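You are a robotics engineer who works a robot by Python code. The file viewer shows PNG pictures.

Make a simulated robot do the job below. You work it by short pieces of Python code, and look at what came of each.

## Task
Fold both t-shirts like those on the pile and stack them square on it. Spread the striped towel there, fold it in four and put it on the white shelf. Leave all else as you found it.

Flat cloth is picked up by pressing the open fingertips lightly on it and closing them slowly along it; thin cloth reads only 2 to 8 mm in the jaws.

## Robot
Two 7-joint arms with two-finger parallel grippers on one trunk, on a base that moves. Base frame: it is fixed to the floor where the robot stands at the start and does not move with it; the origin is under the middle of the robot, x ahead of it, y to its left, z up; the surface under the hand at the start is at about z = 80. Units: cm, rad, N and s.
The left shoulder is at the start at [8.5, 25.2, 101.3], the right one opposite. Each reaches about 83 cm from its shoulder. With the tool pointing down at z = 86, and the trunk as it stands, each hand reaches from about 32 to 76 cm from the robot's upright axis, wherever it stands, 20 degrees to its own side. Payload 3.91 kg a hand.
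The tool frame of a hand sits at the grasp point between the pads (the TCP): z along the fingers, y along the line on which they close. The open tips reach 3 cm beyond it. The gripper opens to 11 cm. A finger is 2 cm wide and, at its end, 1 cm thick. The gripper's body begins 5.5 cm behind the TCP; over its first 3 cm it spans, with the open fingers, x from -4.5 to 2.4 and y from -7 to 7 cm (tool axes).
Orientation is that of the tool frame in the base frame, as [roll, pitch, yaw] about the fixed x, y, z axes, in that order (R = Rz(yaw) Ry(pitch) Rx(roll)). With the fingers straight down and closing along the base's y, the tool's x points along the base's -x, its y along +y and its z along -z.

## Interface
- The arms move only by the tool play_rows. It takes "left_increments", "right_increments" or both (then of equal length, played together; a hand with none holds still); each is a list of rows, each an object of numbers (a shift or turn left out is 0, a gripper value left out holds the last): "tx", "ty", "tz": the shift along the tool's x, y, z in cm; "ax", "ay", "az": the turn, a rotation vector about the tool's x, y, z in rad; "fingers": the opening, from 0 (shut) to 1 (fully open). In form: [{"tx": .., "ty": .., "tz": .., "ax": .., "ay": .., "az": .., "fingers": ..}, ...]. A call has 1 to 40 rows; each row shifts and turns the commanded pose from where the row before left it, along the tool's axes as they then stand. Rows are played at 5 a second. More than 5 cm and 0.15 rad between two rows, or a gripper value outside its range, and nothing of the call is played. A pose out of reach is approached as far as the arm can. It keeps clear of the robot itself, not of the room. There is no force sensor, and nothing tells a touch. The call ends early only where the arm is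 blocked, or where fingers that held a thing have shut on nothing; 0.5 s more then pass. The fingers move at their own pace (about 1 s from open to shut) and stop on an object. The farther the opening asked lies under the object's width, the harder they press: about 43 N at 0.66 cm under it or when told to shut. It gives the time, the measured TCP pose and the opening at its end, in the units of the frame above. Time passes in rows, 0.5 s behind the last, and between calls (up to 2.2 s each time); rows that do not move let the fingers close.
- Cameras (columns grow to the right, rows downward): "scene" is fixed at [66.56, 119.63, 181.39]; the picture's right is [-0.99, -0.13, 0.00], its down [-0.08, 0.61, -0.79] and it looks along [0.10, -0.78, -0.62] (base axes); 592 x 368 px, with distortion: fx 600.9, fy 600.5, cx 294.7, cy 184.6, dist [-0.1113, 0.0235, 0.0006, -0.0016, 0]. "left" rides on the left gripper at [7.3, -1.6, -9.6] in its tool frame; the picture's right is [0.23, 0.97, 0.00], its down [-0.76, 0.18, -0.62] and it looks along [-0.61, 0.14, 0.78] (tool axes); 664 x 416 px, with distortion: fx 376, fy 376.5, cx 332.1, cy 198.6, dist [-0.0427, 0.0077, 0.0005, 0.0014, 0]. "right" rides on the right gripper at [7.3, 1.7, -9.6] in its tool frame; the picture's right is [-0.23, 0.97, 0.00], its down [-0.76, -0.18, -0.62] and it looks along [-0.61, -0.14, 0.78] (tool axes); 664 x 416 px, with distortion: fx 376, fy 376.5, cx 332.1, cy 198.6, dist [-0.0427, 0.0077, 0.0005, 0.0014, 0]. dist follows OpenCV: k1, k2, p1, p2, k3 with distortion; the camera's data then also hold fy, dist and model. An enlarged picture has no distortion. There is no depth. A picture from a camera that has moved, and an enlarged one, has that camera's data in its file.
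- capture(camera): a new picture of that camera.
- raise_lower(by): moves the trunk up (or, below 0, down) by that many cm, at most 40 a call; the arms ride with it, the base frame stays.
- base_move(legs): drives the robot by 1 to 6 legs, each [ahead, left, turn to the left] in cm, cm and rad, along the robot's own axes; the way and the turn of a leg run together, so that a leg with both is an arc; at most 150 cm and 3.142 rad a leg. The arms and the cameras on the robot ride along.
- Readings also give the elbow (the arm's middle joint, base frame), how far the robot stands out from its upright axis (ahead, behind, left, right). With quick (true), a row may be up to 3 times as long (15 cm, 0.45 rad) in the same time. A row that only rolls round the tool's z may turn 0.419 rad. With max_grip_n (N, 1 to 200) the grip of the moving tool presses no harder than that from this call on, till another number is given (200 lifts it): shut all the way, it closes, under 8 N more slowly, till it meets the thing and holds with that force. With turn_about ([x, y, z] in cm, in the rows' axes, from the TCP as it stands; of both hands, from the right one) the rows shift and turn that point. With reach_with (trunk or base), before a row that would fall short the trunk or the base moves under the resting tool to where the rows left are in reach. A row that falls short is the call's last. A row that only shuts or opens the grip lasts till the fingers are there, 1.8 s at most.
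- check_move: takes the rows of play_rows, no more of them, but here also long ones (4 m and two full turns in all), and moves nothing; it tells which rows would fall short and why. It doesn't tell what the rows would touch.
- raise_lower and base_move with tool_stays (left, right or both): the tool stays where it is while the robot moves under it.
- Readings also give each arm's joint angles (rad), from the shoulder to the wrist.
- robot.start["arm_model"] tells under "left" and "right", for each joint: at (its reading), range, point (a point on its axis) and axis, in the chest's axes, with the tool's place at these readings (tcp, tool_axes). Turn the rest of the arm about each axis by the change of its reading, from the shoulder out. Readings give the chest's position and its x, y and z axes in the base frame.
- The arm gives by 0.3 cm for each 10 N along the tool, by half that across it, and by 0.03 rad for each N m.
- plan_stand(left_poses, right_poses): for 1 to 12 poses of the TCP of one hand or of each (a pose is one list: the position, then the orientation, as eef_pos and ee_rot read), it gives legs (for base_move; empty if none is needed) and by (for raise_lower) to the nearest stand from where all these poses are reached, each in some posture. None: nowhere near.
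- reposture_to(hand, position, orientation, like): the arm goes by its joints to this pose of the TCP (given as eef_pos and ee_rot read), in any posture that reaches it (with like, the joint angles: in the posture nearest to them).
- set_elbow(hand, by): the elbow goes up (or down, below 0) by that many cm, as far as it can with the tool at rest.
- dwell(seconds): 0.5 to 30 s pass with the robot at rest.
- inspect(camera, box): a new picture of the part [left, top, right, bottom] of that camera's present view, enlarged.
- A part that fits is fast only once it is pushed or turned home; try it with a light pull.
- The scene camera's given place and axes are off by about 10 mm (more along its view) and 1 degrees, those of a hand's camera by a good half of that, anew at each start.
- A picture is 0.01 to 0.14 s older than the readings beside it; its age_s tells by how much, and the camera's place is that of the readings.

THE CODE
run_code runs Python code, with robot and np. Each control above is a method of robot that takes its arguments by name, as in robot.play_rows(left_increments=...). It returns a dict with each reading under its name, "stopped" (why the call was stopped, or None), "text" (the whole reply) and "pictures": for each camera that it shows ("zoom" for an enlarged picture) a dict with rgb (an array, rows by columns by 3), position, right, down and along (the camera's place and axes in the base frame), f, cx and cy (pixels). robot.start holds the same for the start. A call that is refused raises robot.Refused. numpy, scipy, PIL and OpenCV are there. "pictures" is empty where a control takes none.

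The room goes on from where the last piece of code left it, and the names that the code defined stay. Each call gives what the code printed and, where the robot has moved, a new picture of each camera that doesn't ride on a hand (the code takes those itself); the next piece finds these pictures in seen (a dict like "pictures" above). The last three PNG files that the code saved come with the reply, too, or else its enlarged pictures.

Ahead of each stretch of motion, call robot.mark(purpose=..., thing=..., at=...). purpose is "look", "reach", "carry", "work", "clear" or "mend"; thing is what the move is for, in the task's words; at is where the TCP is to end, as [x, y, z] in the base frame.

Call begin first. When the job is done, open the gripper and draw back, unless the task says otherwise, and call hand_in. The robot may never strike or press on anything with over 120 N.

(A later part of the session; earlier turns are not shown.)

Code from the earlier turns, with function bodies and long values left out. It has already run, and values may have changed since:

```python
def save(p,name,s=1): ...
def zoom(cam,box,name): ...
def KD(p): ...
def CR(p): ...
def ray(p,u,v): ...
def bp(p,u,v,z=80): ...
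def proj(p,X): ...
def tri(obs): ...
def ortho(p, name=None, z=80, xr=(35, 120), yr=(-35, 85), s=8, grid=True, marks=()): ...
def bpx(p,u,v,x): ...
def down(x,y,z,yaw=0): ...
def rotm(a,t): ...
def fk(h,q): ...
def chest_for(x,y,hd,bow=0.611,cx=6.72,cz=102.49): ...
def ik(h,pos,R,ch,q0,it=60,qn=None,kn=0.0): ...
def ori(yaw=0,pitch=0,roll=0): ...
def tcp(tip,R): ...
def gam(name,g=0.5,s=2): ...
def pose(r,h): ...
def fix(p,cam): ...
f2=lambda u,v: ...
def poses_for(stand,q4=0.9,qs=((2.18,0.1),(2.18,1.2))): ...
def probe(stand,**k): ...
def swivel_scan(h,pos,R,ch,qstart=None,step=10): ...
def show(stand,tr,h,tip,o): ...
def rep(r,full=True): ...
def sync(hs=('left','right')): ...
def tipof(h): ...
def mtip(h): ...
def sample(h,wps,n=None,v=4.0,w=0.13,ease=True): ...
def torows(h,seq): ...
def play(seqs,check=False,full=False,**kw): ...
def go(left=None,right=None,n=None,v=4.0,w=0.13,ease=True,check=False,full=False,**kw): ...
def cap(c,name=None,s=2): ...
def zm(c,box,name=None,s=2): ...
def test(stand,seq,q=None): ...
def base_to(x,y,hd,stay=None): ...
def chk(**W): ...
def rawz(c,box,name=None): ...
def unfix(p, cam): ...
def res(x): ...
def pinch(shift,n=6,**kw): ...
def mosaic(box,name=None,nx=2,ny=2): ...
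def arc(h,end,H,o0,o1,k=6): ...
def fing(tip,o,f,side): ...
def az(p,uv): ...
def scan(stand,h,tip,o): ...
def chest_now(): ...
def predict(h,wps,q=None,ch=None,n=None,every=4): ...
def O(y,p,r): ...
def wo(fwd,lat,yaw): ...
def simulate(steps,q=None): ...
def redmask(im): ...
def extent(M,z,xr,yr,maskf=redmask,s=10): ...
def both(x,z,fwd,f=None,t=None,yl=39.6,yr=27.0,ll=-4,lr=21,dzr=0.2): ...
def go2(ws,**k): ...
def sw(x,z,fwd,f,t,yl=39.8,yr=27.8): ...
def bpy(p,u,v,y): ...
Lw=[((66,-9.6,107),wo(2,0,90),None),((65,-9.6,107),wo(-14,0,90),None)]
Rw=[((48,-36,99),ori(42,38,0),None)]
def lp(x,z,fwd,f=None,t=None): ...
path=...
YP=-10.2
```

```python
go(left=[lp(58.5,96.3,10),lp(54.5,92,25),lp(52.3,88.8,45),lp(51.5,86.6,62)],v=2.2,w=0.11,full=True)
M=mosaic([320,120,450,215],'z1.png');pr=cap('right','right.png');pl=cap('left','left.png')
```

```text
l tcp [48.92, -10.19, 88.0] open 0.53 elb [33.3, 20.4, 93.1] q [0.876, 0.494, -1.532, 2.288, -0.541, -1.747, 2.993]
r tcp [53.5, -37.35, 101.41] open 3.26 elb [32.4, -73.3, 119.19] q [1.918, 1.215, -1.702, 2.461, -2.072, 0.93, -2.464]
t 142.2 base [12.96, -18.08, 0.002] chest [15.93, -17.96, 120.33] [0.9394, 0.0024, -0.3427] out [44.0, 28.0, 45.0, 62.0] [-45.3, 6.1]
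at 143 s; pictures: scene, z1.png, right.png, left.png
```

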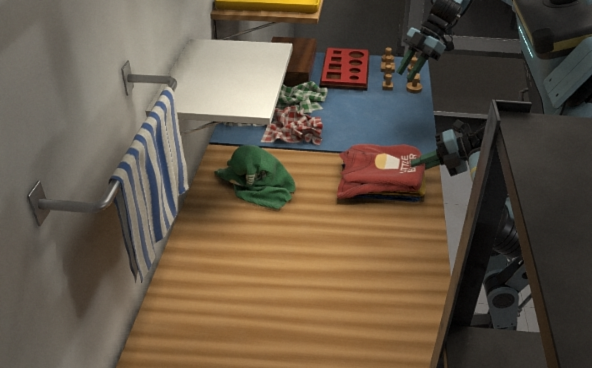

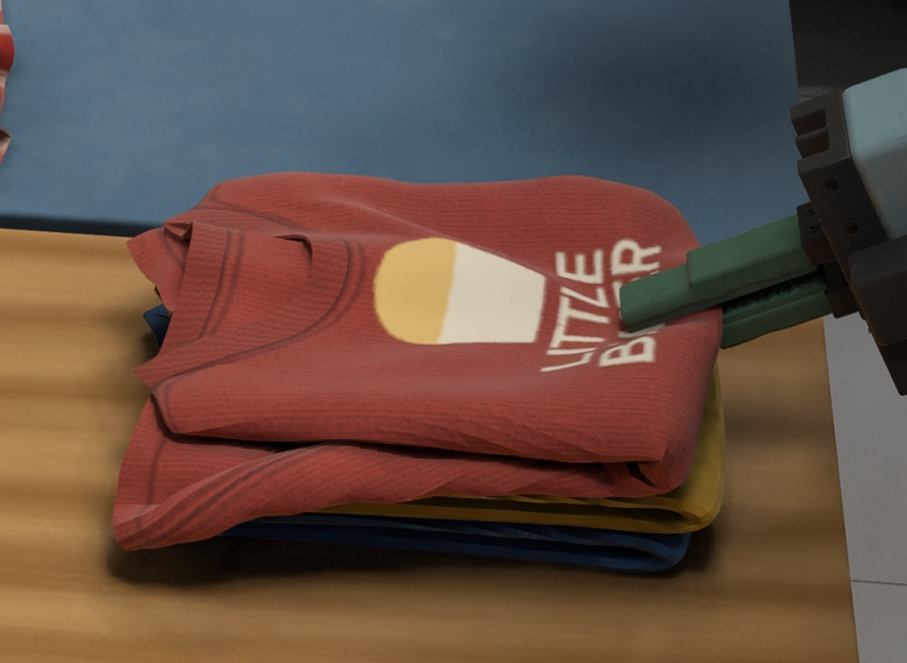

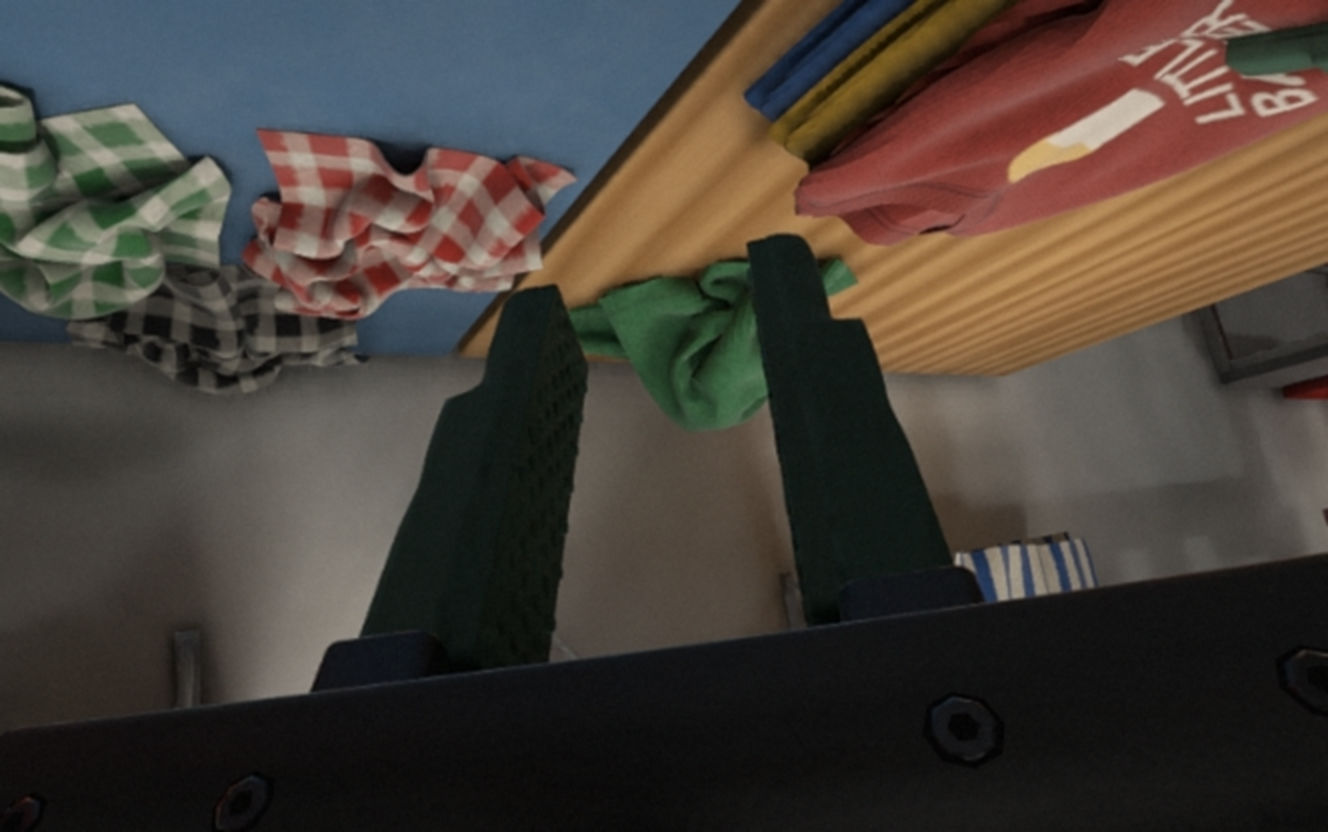

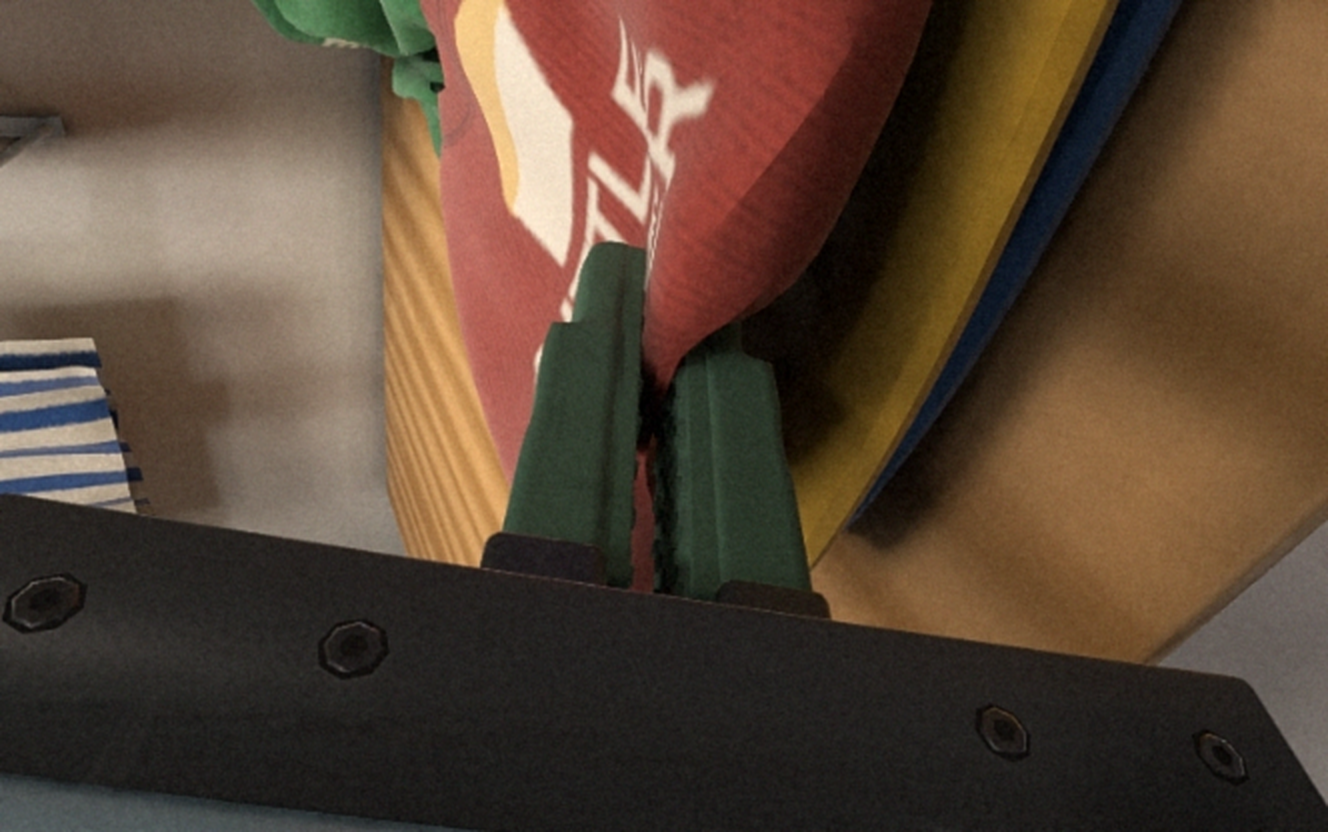

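```python
Zq=zm('scene',[328,135,432,210],'z1.png')
for n,uv,z in [('hemL',(120,545),82.5),('shoulderL',(165,430),86),('colL',(135,370),85.8),('foldL',(665,470),86),('foldR',(670,200),86.3),('Redge',(280,173),87),('Redge2',(560,178),87),('hemR',(128,240),85)]:print(n,bp(M,*uv,z))
print('hemR',tri([(M,128,240),(pr,*f2(797,205))]))
```

```text
hemL [70.4   0.78 82.5 ]
shoulderL [69.08 -1.92 86.  ]
colL [70.44 -5.72 85.8 ]
foldL [50.64 -1.92 86.  ]
foldR [ 49.91 -19.06  86.3 ]
Redge [ 65.49 -17.91  87.  ]
Redge2 [ 54.36 -19.01  87.  ]
hemR [ 71.32 -15.31  85.  ]
hemR (array([ 71.18, -15.4 ,  84.78]), [0.19382689702814684, 0.19382689702817274])
at 143 s; pictures: z1.png
```

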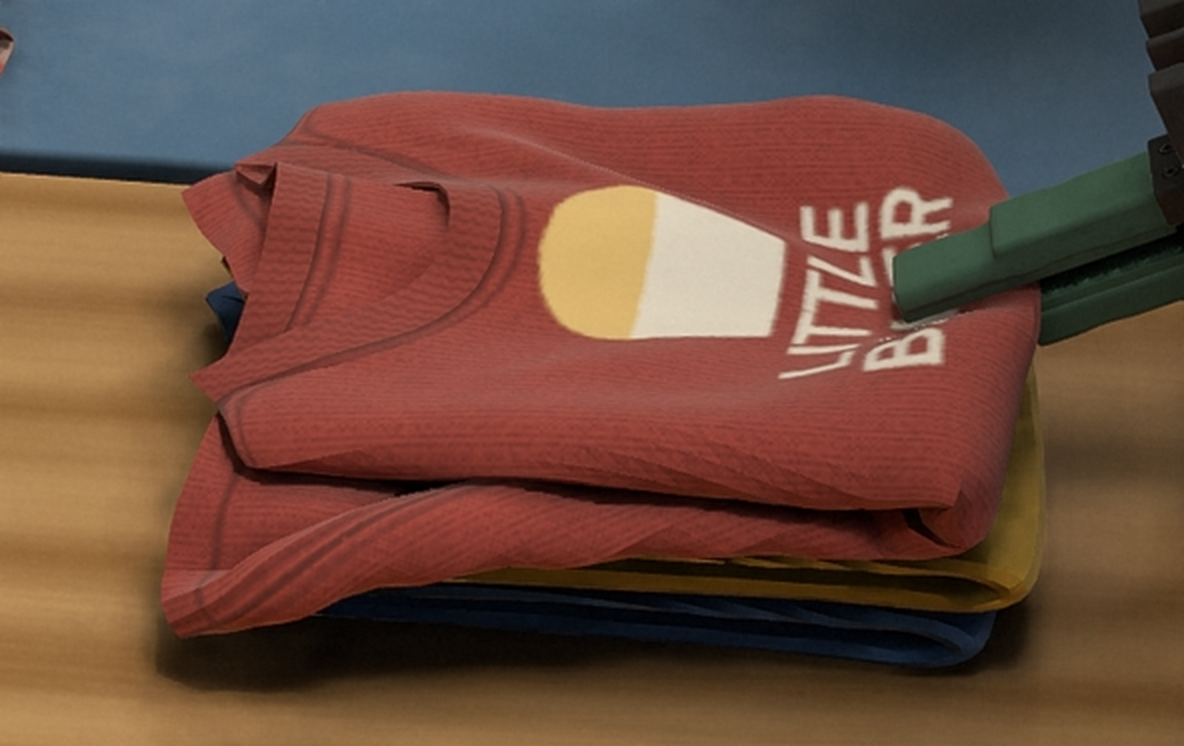

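```python
go(left=[lp(50.4,86.0,70)],n=4)
robot.mark(purpose='clear',thing='folded red t-shirt',at=[41.5,-10.2,88.5])
Lw=[lp(50.8,87.0,72,.32,1),lp(50.8,86.9,73,.32,1.6),lp(47.5,87.0,74,None,3),lp(44.3,87.6,72,None,4)]
go(left=Lw,n=11,full=True)
Zq=zm('scene',[328,135,432,210],'z1.png');pl=cap('left','left.png')
```

```text
l tcp [47.63, -10.14, 87.09] open 0.53 elb [29.6, 20.6, 91.41] 
r tcp [53.52, -37.35, 101.41] open 3.26 elb [32.4, -73.3, 119.19] 
l tcp [41.49, -10.16, 88.53] open 3.63 elb [23.9, 20.31, 89.4] q [0.55, 0.49, -1.552, 2.321, -1.063, -1.682, 2.906]
r tcp [53.51, -37.34, 101.41] open 3.26 elb [32.4, -73.3, 119.19] q [1.92, 1.215, -1.7, 2.463, -2.068, 0.932, -2.464]
t 147.2 base [12.96, -18.08, 0.002] chest [15.97, -17.97, 120.25] [0.9388, 0.0024, -0.3445] out [44.0, 28.0, 44.0, 62.0] [-45.3, 6.1]
at 147 s; pictures: scene, z1.png, left.png
```

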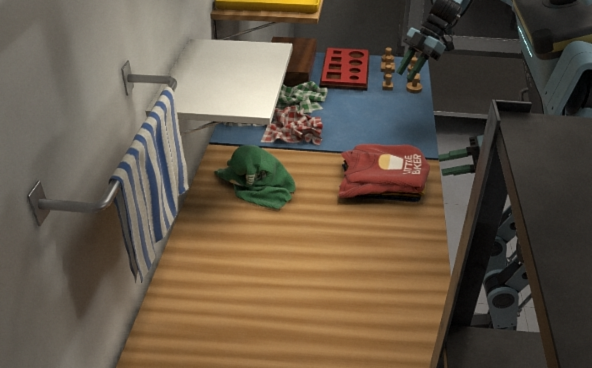

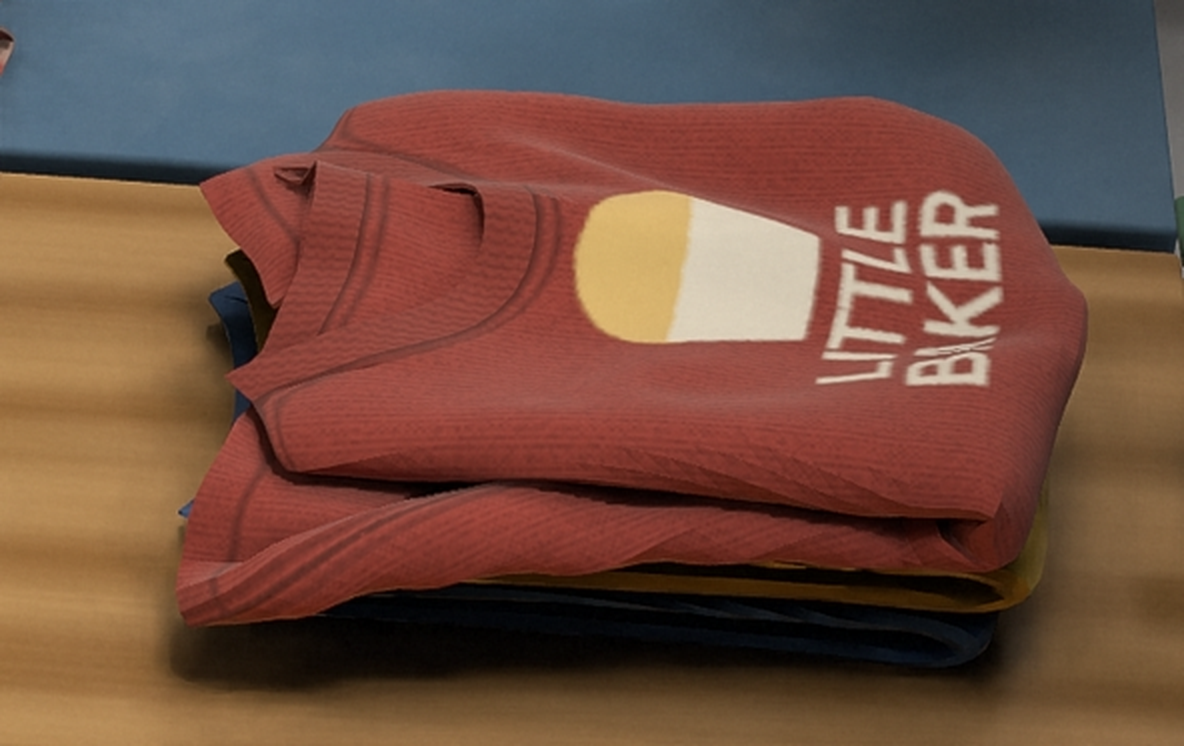

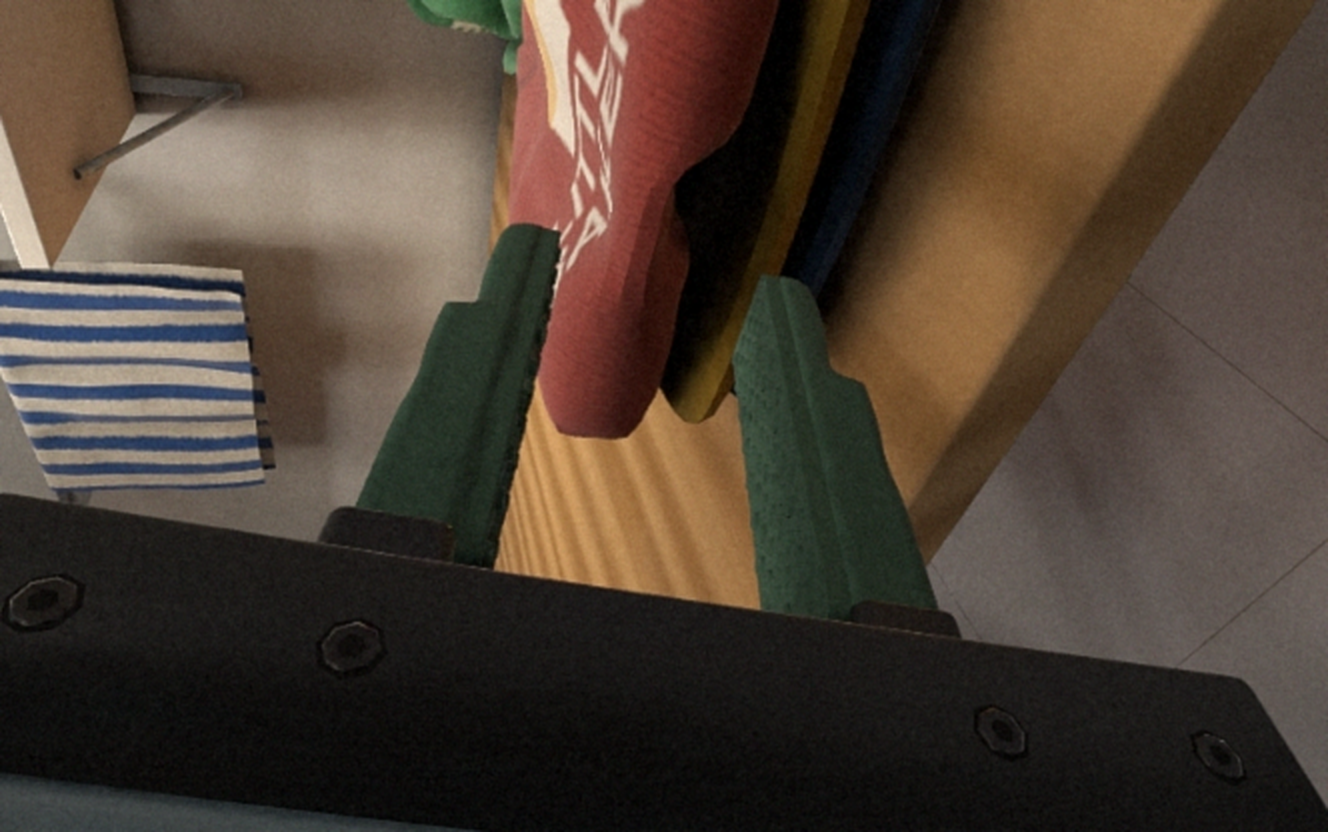

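```python
robot.mark(purpose='reach',thing='green t-shirt, passing over the pile',at=[51,-12,105])
Lw=[((44,-2,94),wo(58,0,70),None),((52,14,98),wo(25,0,0),None)]
Rw=[((53,-25,102),ori(20,15,0),.4),((52,-12,102),ori(0,-3,0),.6)]
predict('left',Lw);predict('right',Rw)
go(left=Lw,right=Rw,full=True)
pr=cap('right','right.png');ortho(pr,'o1.png',z=86,xr=(42,80),yr=(-27,8),s=20)
```

```text
l 1 tip [44. -7. 90.] elb [25. 23. 91.] wr [24. -7. 98.] q [ 0.6   0.58 -1.54  2.49 -0.93 -1.76  2.72] ERR 0.8
l 2 tip [44. -5. 92.] elb [30. 24. 93.] wr [25. -6. 98.] q [ 0.78  0.61 -1.65  2.49 -0.8  -1.9   2.71] ERR 5.8
l 3 tip [44. -3. 93.] elb [33. 25. 95.] wr [27. -5. 99.] q [ 0.92  0.65 -1.71  2.49 -0.65 -1.98  2.7 ] ERR 10.6
l 4 tip [44. -2. 94.] elb [33. 27. 98.] wr [29. -4. 99.] q [ 0.99  0.72 -1.7   2.49 -0.52 -1.99  2.65] ERR 14.6
l 5 tip [44.  0. 95.] elb [ 40.  29. 106.] wr [32. -1. 99.] q [ 1.42  0.78 -2.04  2.49 -0.25 -1.98  2.89] ERR 18.6
l 6 tip [44.  2. 95.] elb [ 41.  31. 115.] wr [ 36.   3. 101.] q [ 1.81  0.84 -2.31  2.49 -0.07 -1.8   2.98] ERR 22.7
l 7 tip [45.  4. 96.] elb [ 37.  34. 121.] wr [ 39.   9. 104.] q [ 2.14  1.01 -2.52  2.49  0.03 -1.51  2.88] ERR 25.7
l 8 tip [45.  6. 96.] elb [ 29.  39. 121.] wr [ 40.  14. 107.] q [ 2.3   1.29 -2.53  2.49  0.22 -1.27  2.51] ERR 25.7
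l 9 tip [46.  7. 97.] elb [ 24.  40. 121.] wr [ 41.  16. 110.] q [ 2.46  1.43 -2.54  2.49  0.46 -1.16  2.18] ERR 23.1
l 10 tip [47.  9. 97.] elb [ 23.  40. 120.] wr [ 41.  17. 112.] q [ 2.57  1.48 -2.54  2.49  0.66 -1.13  1.93] ERR 19.3
l 11 tip [48. 10. 97.] elb [ 23.  40. 121.] wr [ 42.  17. 114.] q [ 2.65  1.49 -2.54  2.49  0.81 -1.13  1.74] ERR 15.4
l 12 tip [49. 11. 98.] elb [ 23.  40. 122.] wr [ 42.  16. 116.] q [ 2.7   1.46 -2.54  2.49  0.92 -1.14  1.59] ERR 11.7
l 13 tip [49. 12. 98.] elb [ 24.  40. 123.] wr [ 42.  16. 117.] q [ 2.73  1.43 -2.54  2.49  1.   -1.14  1.47] ERR 8.4
l 14 tip [50. 13. 98.] elb [ 25.  40. 124.] wr [ 43.  15. 117.] q [ 2.75  1.39 -2.54  2.49  1.06 -1.15  1.37] ERR 5.3
l 15 tip [51. 14. 98.] elb [ 26.  39. 125.] wr [ 43.  15. 118.] q [ 2.76  1.35 -2.54  2.49  1.11 -1.15  1.29] ERR 2.7
l 16 tip [52. 14. 98.] elb [ 26.  39. 125.] wr [ 43.  14. 118.] q [ 2.76  1.31 -2.55  2.49  1.14 -1.15  1.23] ERR 0.5
r 3 tip [ 53. -29. 102.] elb [ 44. -63. 123.] wr [ 46. -33. 122.] q [ 2.05  0.74 -1.62  2.35 -1.82  1.37 -1.95] 
r 7 tip [ 52. -17. 102.] elb [ 51. -48. 124.] wr [ 51. -17. 124.] q [ 2.06  0.25 -1.58  1.9  -1.49  1.54 -1.61] 
r 9 tip [ 52. -12. 102.] elb [ 51. -43. 124.] wr [ 53. -12. 124.] q [ 2.04  0.08 -1.57  1.68 -1.4   1.57 -1.54] 
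NOT PLAYED: left hand would fall short: row 2, 3, 4, 5, 6, 7, 8, 9, 10, 11, 12, 13, 14, 15, 16, 17 (row 2: the arm would meet the robot's body; short by 0.9 cm and 0.035 rad; another posture of the arm reaches the last pose; with reach_with the robot looks for a place from which the rows are in reach)
Traceback (most recent call last):
  File "code70", line 6, in <module>
    go(left=Lw,right=Rw,full=True)
    ~~^^^^^^^^^^^^^^^^^^^^^^^^^^^^
  File "code16", line 60, in go
    print('NOT PLAYED:',t);raise RuntimeError('reach')
                           ^^^^^^^^^^^^^^^^^^^^^^^^^^^
RuntimeError: reach
at 147 s; pictures: scene
```

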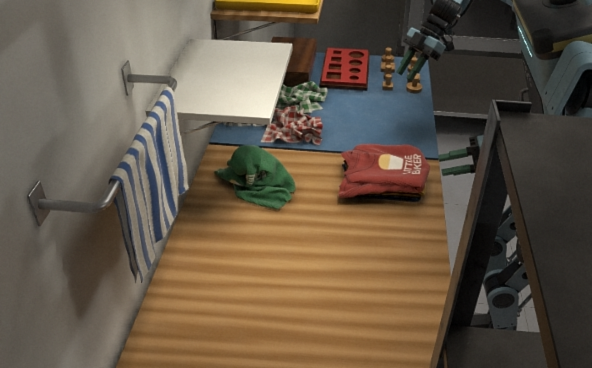

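```python
Lw=[((45.5,-9,92.5),wo(62,0,85),None),((53,2,96),wo(45,0,55),None),((64,18,96),wo(25,0,0),None)]
predict('left',Lw)
go(left=Lw,right=Rw,full=True)
pr=cap('right','right.png');ortho(pr,'o1.png',z=86,xr=(42,80),yr=(-27,8),s=20)
```

```text
l 1 tip [45. -9. 92.] elb [26. 19. 89.] wr [ 25. -10. 101.] q [ 0.61  0.45 -1.46  2.49 -0.85 -1.82  2.66] ERR 0.5
l 2 tip [46. -9. 93.] elb [30. 19. 91.] wr [ 27. -10. 102.] q [ 0.73  0.45 -1.47  2.49 -0.69 -1.93  2.63] ERR 3.5
l 3 tip [47. -7. 94.] elb [33. 20. 93.] wr [ 30.  -9. 103.] q [ 0.86  0.49 -1.47  2.49 -0.51 -1.98  2.61] ERR 6.1
l 4 tip [48. -5. 95.] elb [35. 23. 96.] wr [ 33.  -7. 104.] q [ 0.98  0.57 -1.44  2.49 -0.29 -1.98  2.6 ] ERR 8.6
l 5 tip [50. -3. 95.] elb [ 38.  26. 101.] wr [ 37.  -4. 106.] q [ 1.18  0.7  -1.47  2.49 -0.01 -1.93  2.66] ERR 10.1
l 6 tip [51. -0. 96.] elb [ 39.  30. 106.] wr [ 40.  -1. 108.] q [ 1.35  0.83 -1.49  2.49  0.23 -1.8   2.64] ERR 10.0
l 7 tip [53.  2. 96.] elb [ 38.  32. 110.] wr [ 42.   2. 110.] q [ 1.49  0.94 -1.52  2.49  0.4  -1.67  2.54] ERR 8.2
l 8 tip [54.  4. 96.] elb [ 36.  35. 113.] wr [ 42.   5. 111.] q [ 1.59  1.05 -1.57  2.49  0.5  -1.51  2.4 ] ERR 6.0
l 9 tip [56.  6. 96.] elb [ 34.  36. 115.] wr [ 43.   7. 112.] q [ 1.67  1.14 -1.6   2.49  0.6  -1.39  2.22] ERR 3.0
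l 11 tip [58. 10. 96.] elb [ 31.  38. 117.] wr [ 45.  11. 114.] q [ 1.75  1.24 -1.61  2.42  0.79 -1.23  1.82] 
l 15 tip [63. 16. 96.] elb [ 31.  38. 119.] wr [ 52.  16. 115.] q [ 1.85  1.26 -1.63  2.14  1.1  -1.17  1.11] 
l 17 tip [64. 18. 96.] elb [ 31.  38. 119.] wr [ 55.  18. 116.] q [ 1.88  1.24 -1.64  2.04  1.18 -1.19  0.88] 
NOT PLAYED: left hand would fall short: row 3, 4, 5, 6, 7, 8, 9, 10, 11, 12, 13, 14, 15, 16, 18 (row 3: joint 4 at its end (1 is at the shoulder); short by 1.5 cm and 0.07 rad; another posture of the arm reaches the last pose; with reach_with the robot looks for a place from which the rows are in reach)
Traceback (most recent call last):
  File "code71", line 4, in <module>
    go(left=Lw,right=Rw,full=True)
    ~~^^^^^^^^^^^^^^^^^^^^^^^^^^^^
  File "code16", line 60, in go
    print('NOT PLAYED:',t);raise RuntimeError('reach')
                           ^^^^^^^^^^^^^^^^^^^^^^^^^^^
RuntimeError: reach
at 147 s; pictures: scene
```

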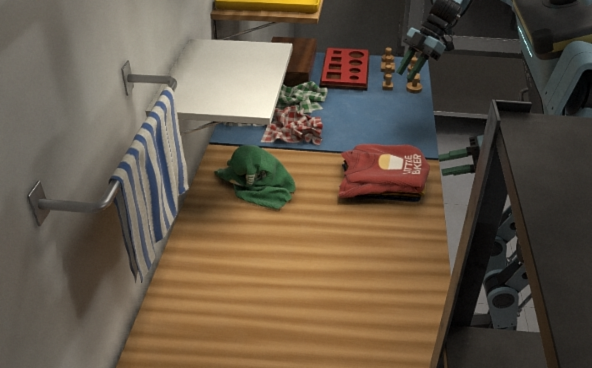

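```python
base_to(13,7,0)
print(tipof('left'),tipof('right'))
Lw=[((57,16,89.5),wo(66,0,70),None),((65,22,93),wo(45,0,35),None),((67,26,96),wo(28,0,0),None)]
Rw=[((53,-12,103),ori(0,-2,0),.6)]
predict('left',Lw);predict('right',Rw)
go(left=Lw,right=Rw,full=True)
pr=cap('right','right.png');ortho(pr,'o1.png',z=86,xr=(42,80),yr=(-27,8),s=20)
```

```text
l tcp [41.31, 14.91, 88.57] open 3.63 elb [27.41, 45.21, 90.5] q [0.696, 0.483, -1.689, 2.32, -1.0, -1.801, 2.978]
r tcp [53.52, -12.19, 101.37] open 3.26 elb [32.6, -48.18, 119.21] q [1.918, 1.215, -1.702, 2.461, -2.07, 0.932, -2.464]
t 151.1 base [13.09, 6.79, 0.015] chest [15.82, 6.91, 120.28] [0.9392, 0.0095, -0.3434] out [44.0, 28.0, 45.0, 62.0] [-45.3, 6.1]
[44.16 14.93 87.65] [ 54.89 -10.94  99.01]
l 3 tip [55. 16. 89.] elb [34. 46. 95.] wr [35. 16. 98.] q [ 0.94  0.53 -1.49  2.27 -0.55 -1.67  2.72] 
l 7 tip [62. 19. 91.] elb [ 39.  50. 101.] wr [ 44.  19. 104.] q [ 1.2   0.64 -1.37  2.23  0.01 -1.55  2.32] 
l 11 tip [66. 23. 94.] elb [ 41.  52. 108.] wr [ 51.  23. 110.] q [ 1.44  0.73 -1.34  2.14  0.51 -1.48  1.83] 
l 15 tip [67. 25. 95.] elb [ 42.  53. 112.] wr [ 55.  26. 114.] q [ 1.6   0.77 -1.36  2.03  0.85 -1.45  1.35] 
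l 17 tip [67. 26. 96.] elb [ 42.  53. 113.] wr [ 57.  26. 115.] q [ 1.65  0.77 -1.37  1.99  0.94 -1.47  1.19] 
r 3 tip [ 54. -11. 101.] elb [ 37. -46. 121.] wr [ 47. -16. 121.] q [ 2.03  1.05 -1.65  2.39 -1.8   1.25 -2.19] 
r 7 tip [ 53. -12. 102.] elb [ 41. -42. 124.] wr [ 52. -13. 124.] q [ 2.12  0.88 -1.64  2.2  -1.48  1.51 -1.93] 
r 9 tip [ 53. -12. 103.] elb [ 42. -41. 124.] wr [ 54. -12. 125.] q [ 2.13  0.83 -1.64  2.11 -1.37  1.58 -1.86] 
l tcp [65.67, 26.1, 98.68] open 3.63 elb [41.89, 52.21, 108.58] q [1.452, 0.712, -1.119, 1.986, 0.853, -1.609, 1.087]
r tcp [53.12, -11.81, 106.01] open 6.64 elb [42.38, -40.52, 124.2] q [2.117, 0.831, -1.625, 2.112, -1.377, 1.592, -1.854]
t 155.4 base [13.09, 6.83, 0.015] chest [15.84, 7.05, 120.29] [0.9389, 0.0092, -0.344] out [55.0, 28.0, 53.0, 54.0] [-45.3, 6.1]
  dev left [0.08 0.1  0.03]
  dev right [0.02 0.19 0.01]
at 155 s; pictures: scene, right.png, o1.png
```

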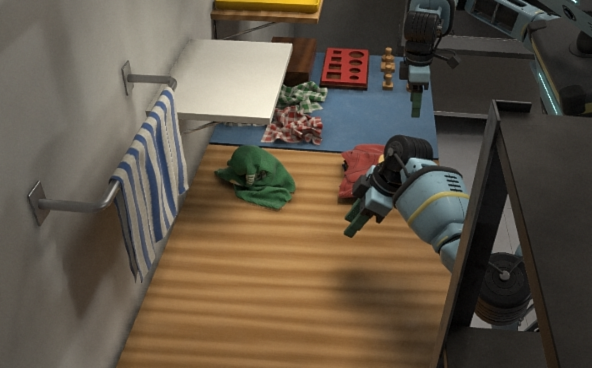

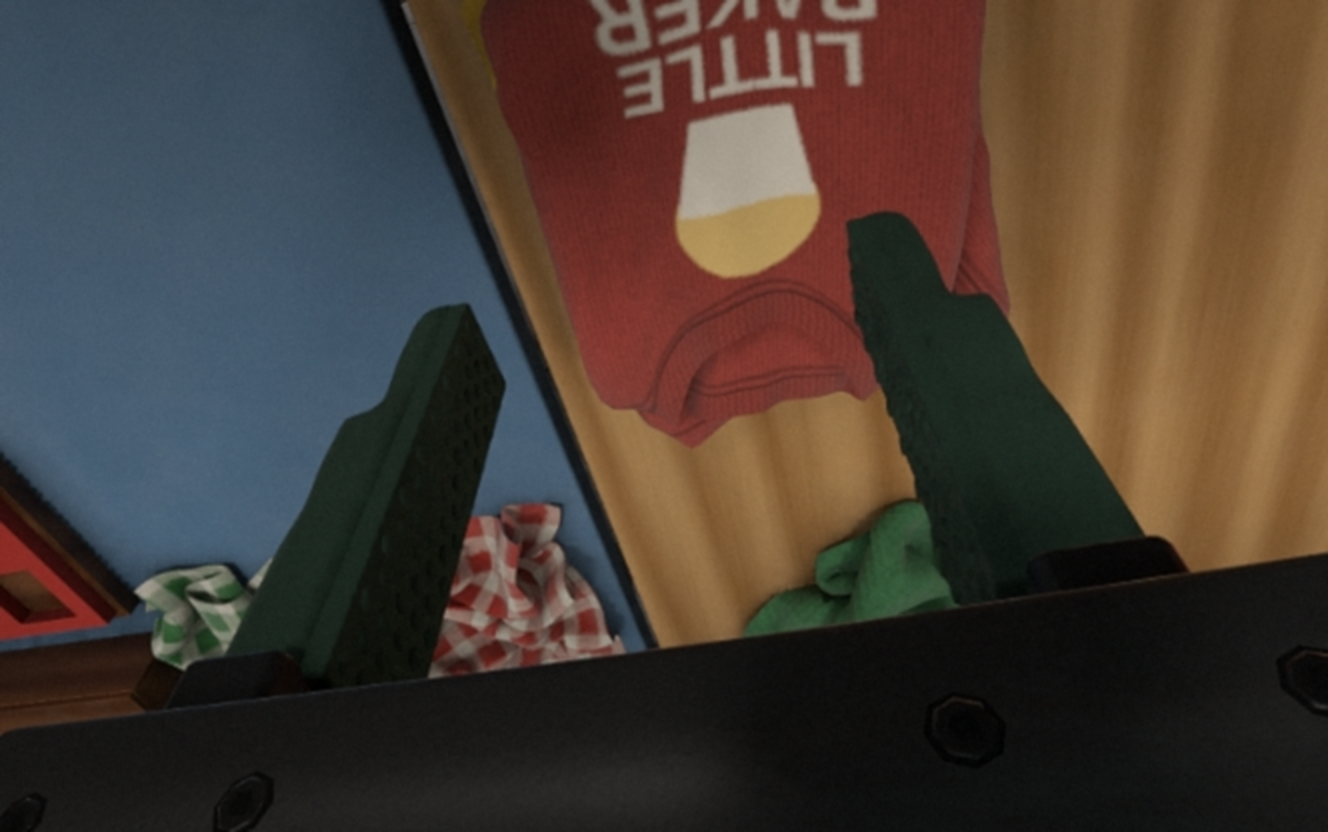

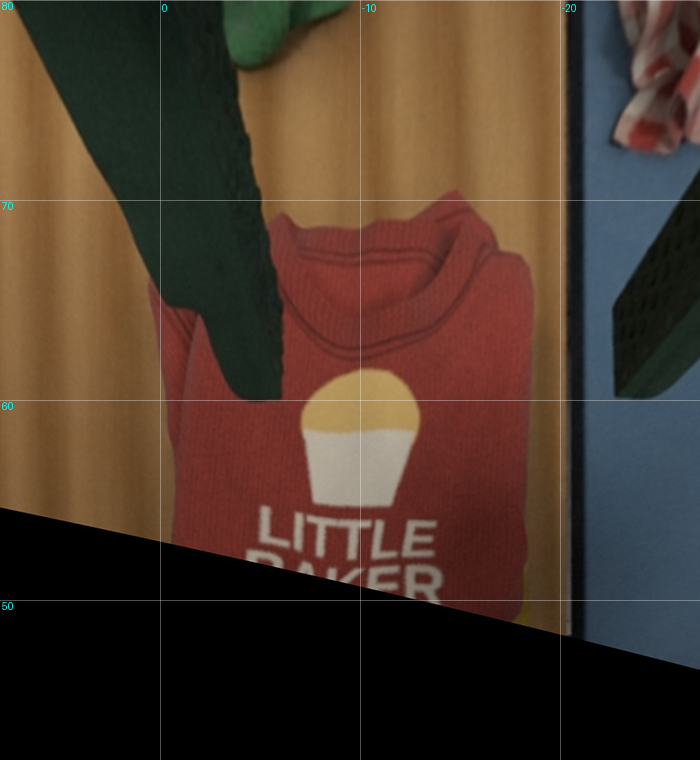

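```python
robot.mark(purpose='mend',thing='red t-shirt, corner that sticks out',at=[65,9,87])
Lw=[((66,14,90),wo(18,-20,-50),.5),((65.5,7,85),wo(5,-35,-90),.5)]
predict('left',Lw);go(left=Lw,full=True)
pl=cap('left','left.png');Zq=zm('scene',[328,135,432,210],'z1.png')
```

```text
l 3 tip [67. 20. 93.] elb [ 43.  50. 107.] wr [ 57.  24. 113.] q [ 1.44  0.65 -1.18  1.95  0.89 -1.45  0.8 ] 
l 7 tip [66. 14. 90.] elb [ 44.  48. 107.] wr [ 59.  21. 109.] q [ 1.43  0.56 -1.25  1.8   1.03 -1.26  0.32] 
l 11 tip [66.  9. 87.] elb [ 44.  46. 105.] wr [ 62.  20. 105.] q [ 1.4   0.49 -1.29  1.65  1.22 -1.06 -0.25] 
l 14 tip [66.  7. 85.] elb [ 45.  44. 104.] wr [ 64.  20. 103.] q [ 1.39  0.44 -1.29  1.51  1.37 -1.02 -0.62] 
l tcp [65.29, 8.86, 87.43] open 5.52 elb [44.52, 44.0, 103.91] q [1.37, 0.436, -1.269, 1.518, 1.356, -1.026, -0.634]
r tcp [53.1, -11.82, 106.05] open 6.64 elb [42.38, -40.52, 124.2] q [2.119, 0.833, -1.623, 2.114, -1.377, 1.592, -1.852]
t 159.0 base [13.09, 6.83, 0.015] chest [15.83, 7.05, 120.27] [0.9388, 0.0092, -0.3443] out [58.0, 28.0, 45.0, 54.0] [-45.3, 6.1]
  dev left [ 0.05  0.15 -0.02]
at 159 s; pictures: scene, left.png, z1.png
```

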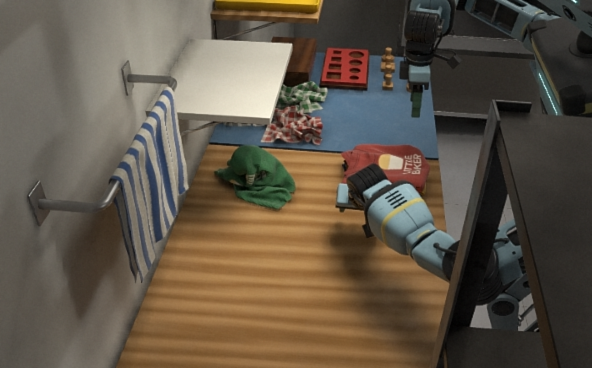

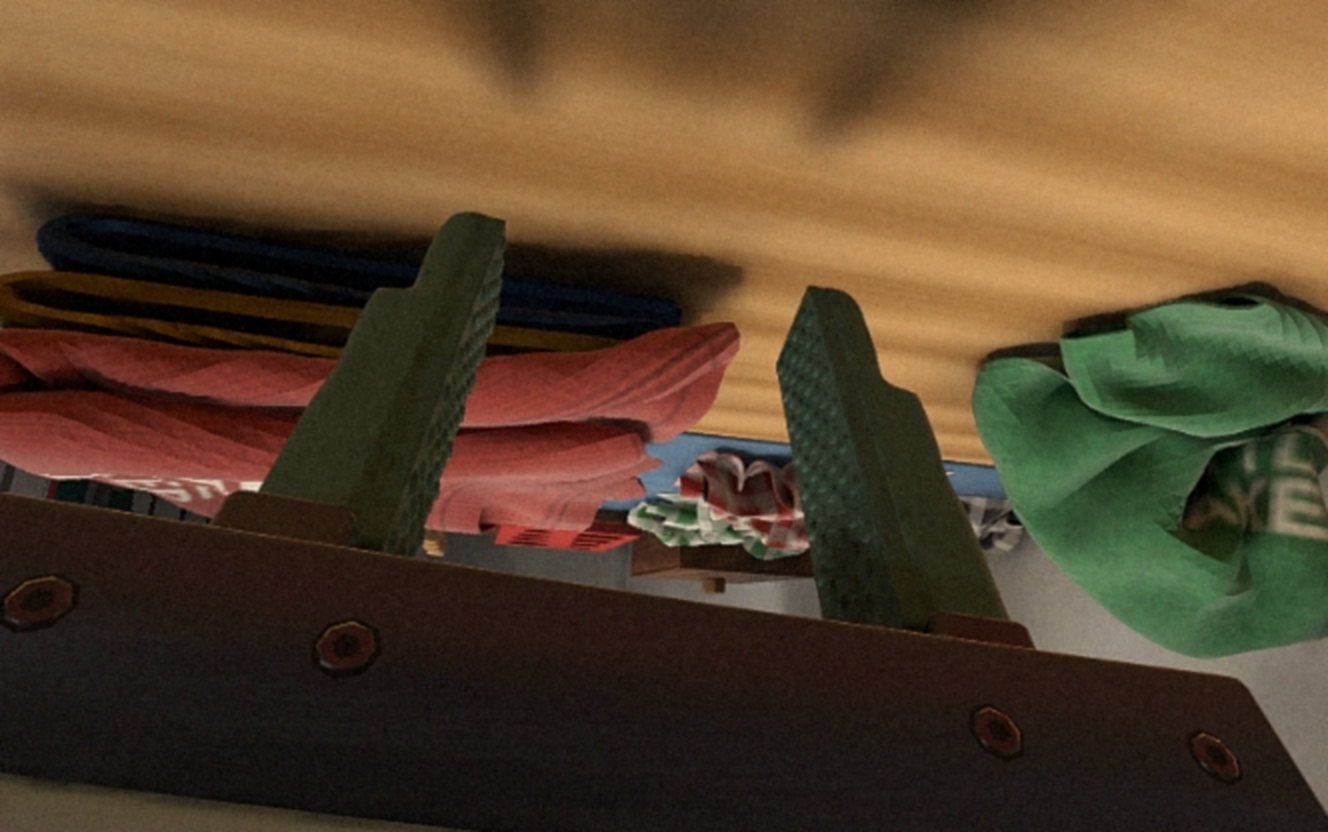

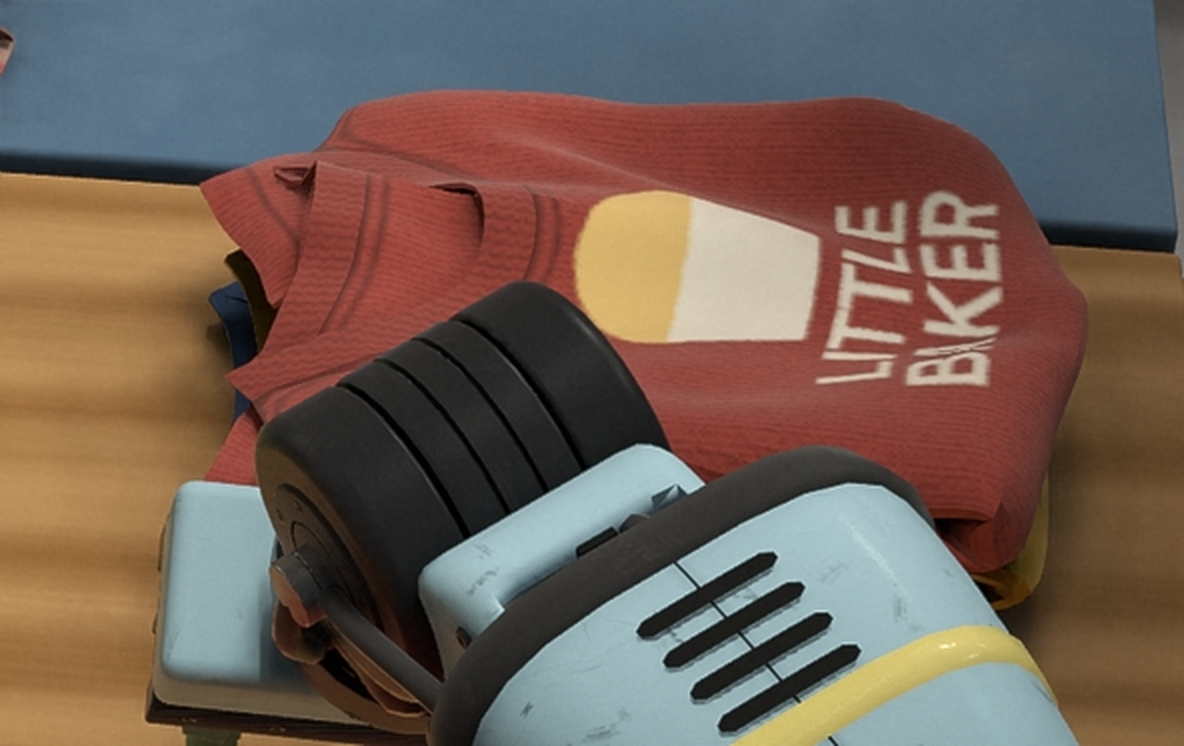

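```python
print(tri([(pl,*f2(735,325)),(Zq,*f2(185,622))]),tri([(pl,*f2(645,440)),(Zq,*f2(290,470))]))
R=wo(0,-38,-90)
go(left=[((66,3.2,83.2),R,.3,2),((66,0.6,84.2),R,.3,3.5),((66,-1.8,85.0),R,.3,5)],n=9)
pl=cap('left','left.png');pr=cap('right','right.png')
```

```text
(array([69.92, -0.15, 82.25]), [0.2677481466757634, 0.2677481466757282]) (array([67.64, -2.09, 85.84]), [0.08711392849194077, 0.08711392849195598])
l tcp [66.03, 0.15, 87.3] open 3.32 elb [46.71, 35.8, 103.89] 
r tcp [53.11, -11.83, 106.04] open 6.64 elb [42.29, -40.51, 124.31] 
  dev left [ 0.03  0.1  -0.06]
at 161 s; pictures: scene, left.png, right.png
```

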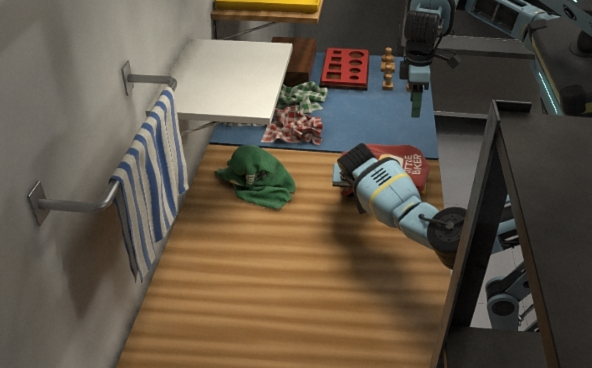

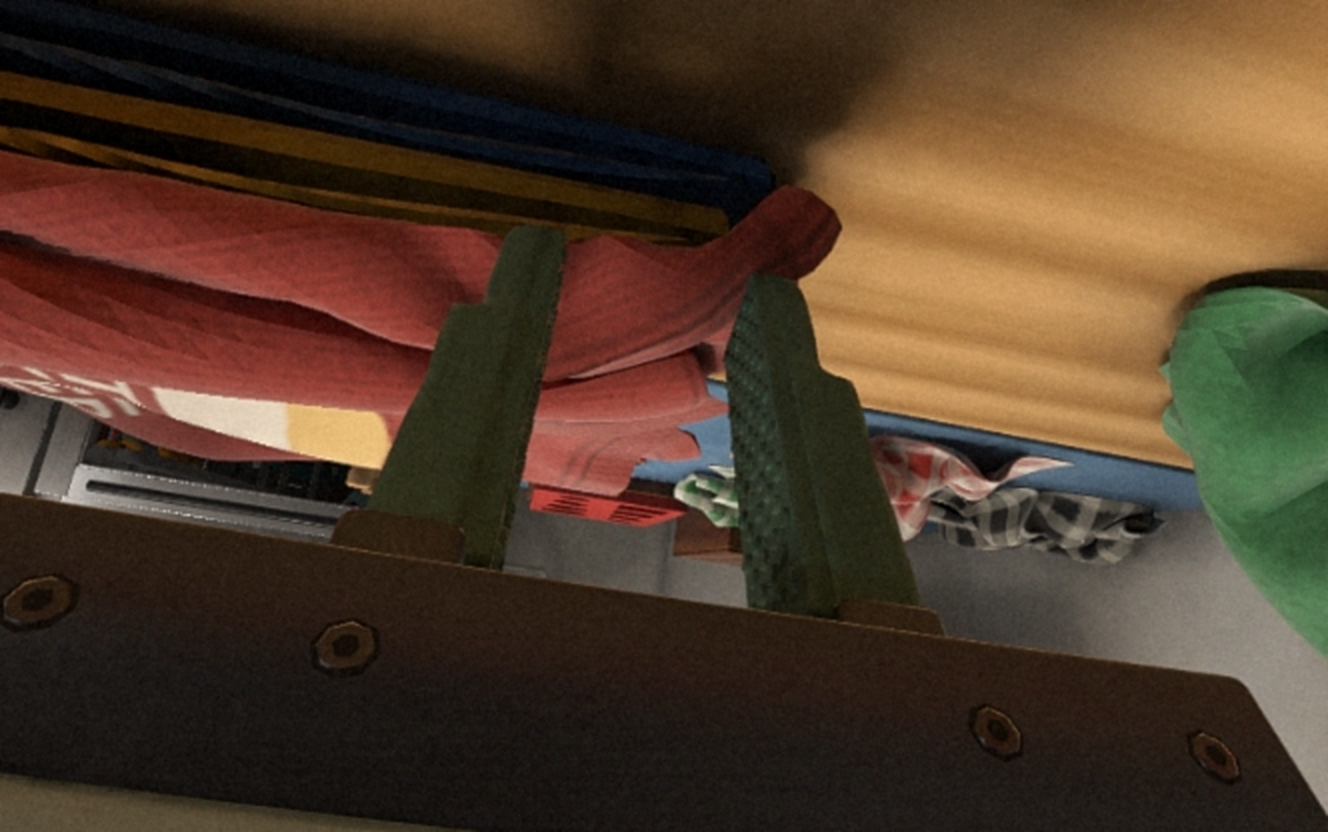

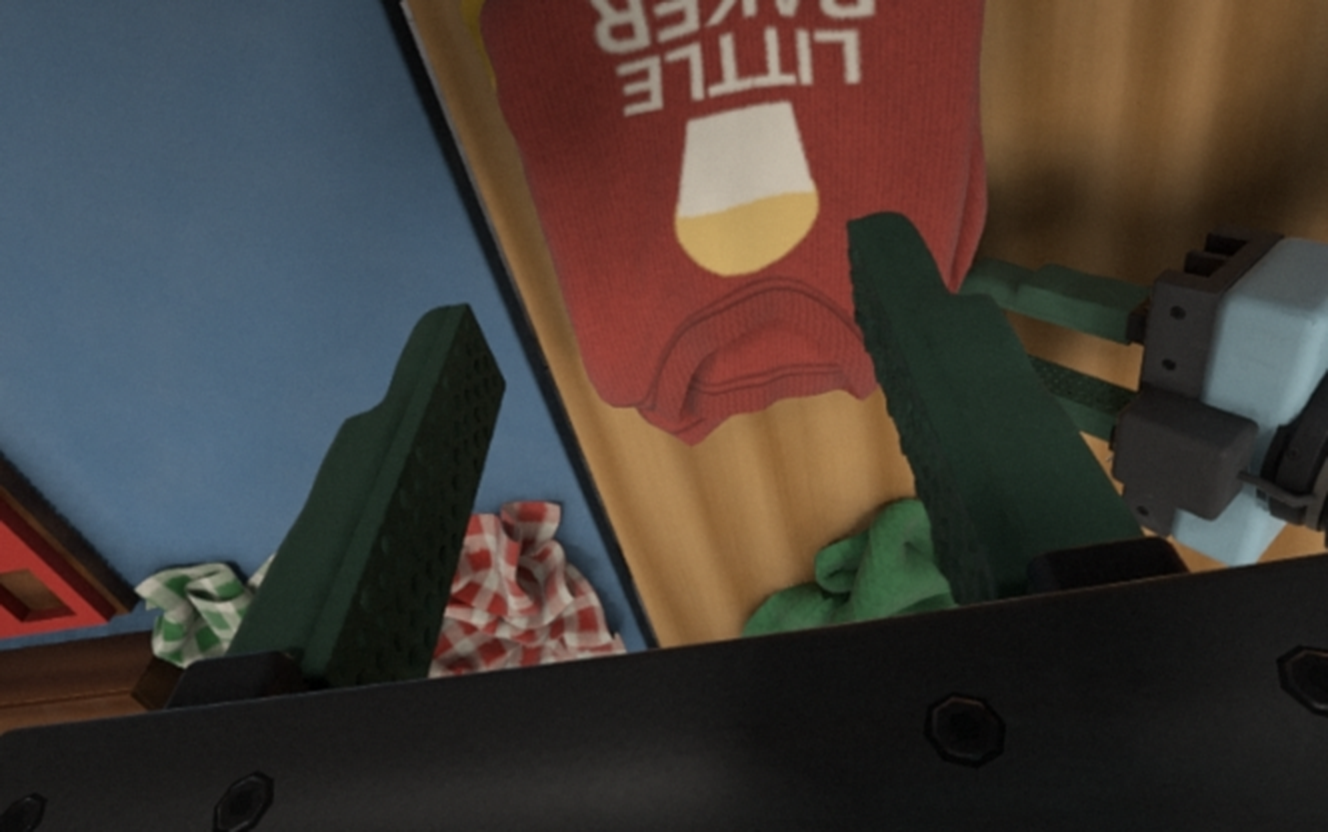

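```python
for x in (69,69.8,70.5): print(x,bpx(pl,*f2(800,190),x),bpx(pl,*f2(838,225),x))
print('yellow corner',bpx(pl,*f2(728,215),68.3),'blue',bpx(pl,*f2(770,170),69.1))
Zq=zm('scene',[320,165,380,210],'z1.png');Zl=zm('left',[320,60,460,200],'z2.png')
```

```text
69 [69.   -2.37 81.66] [69.    0.1  83.65]
69.8 [69.8  -4.92 80.13] [69.8  -2.01 82.48]
70.5 [70.5  -7.16 78.79] [70.5  -3.85 81.45]
yellow corner [68.3  -6.25 80.57] blue [69.1  -5.49 79.42]
at 161 s; pictures: z1.png, z2.png
```

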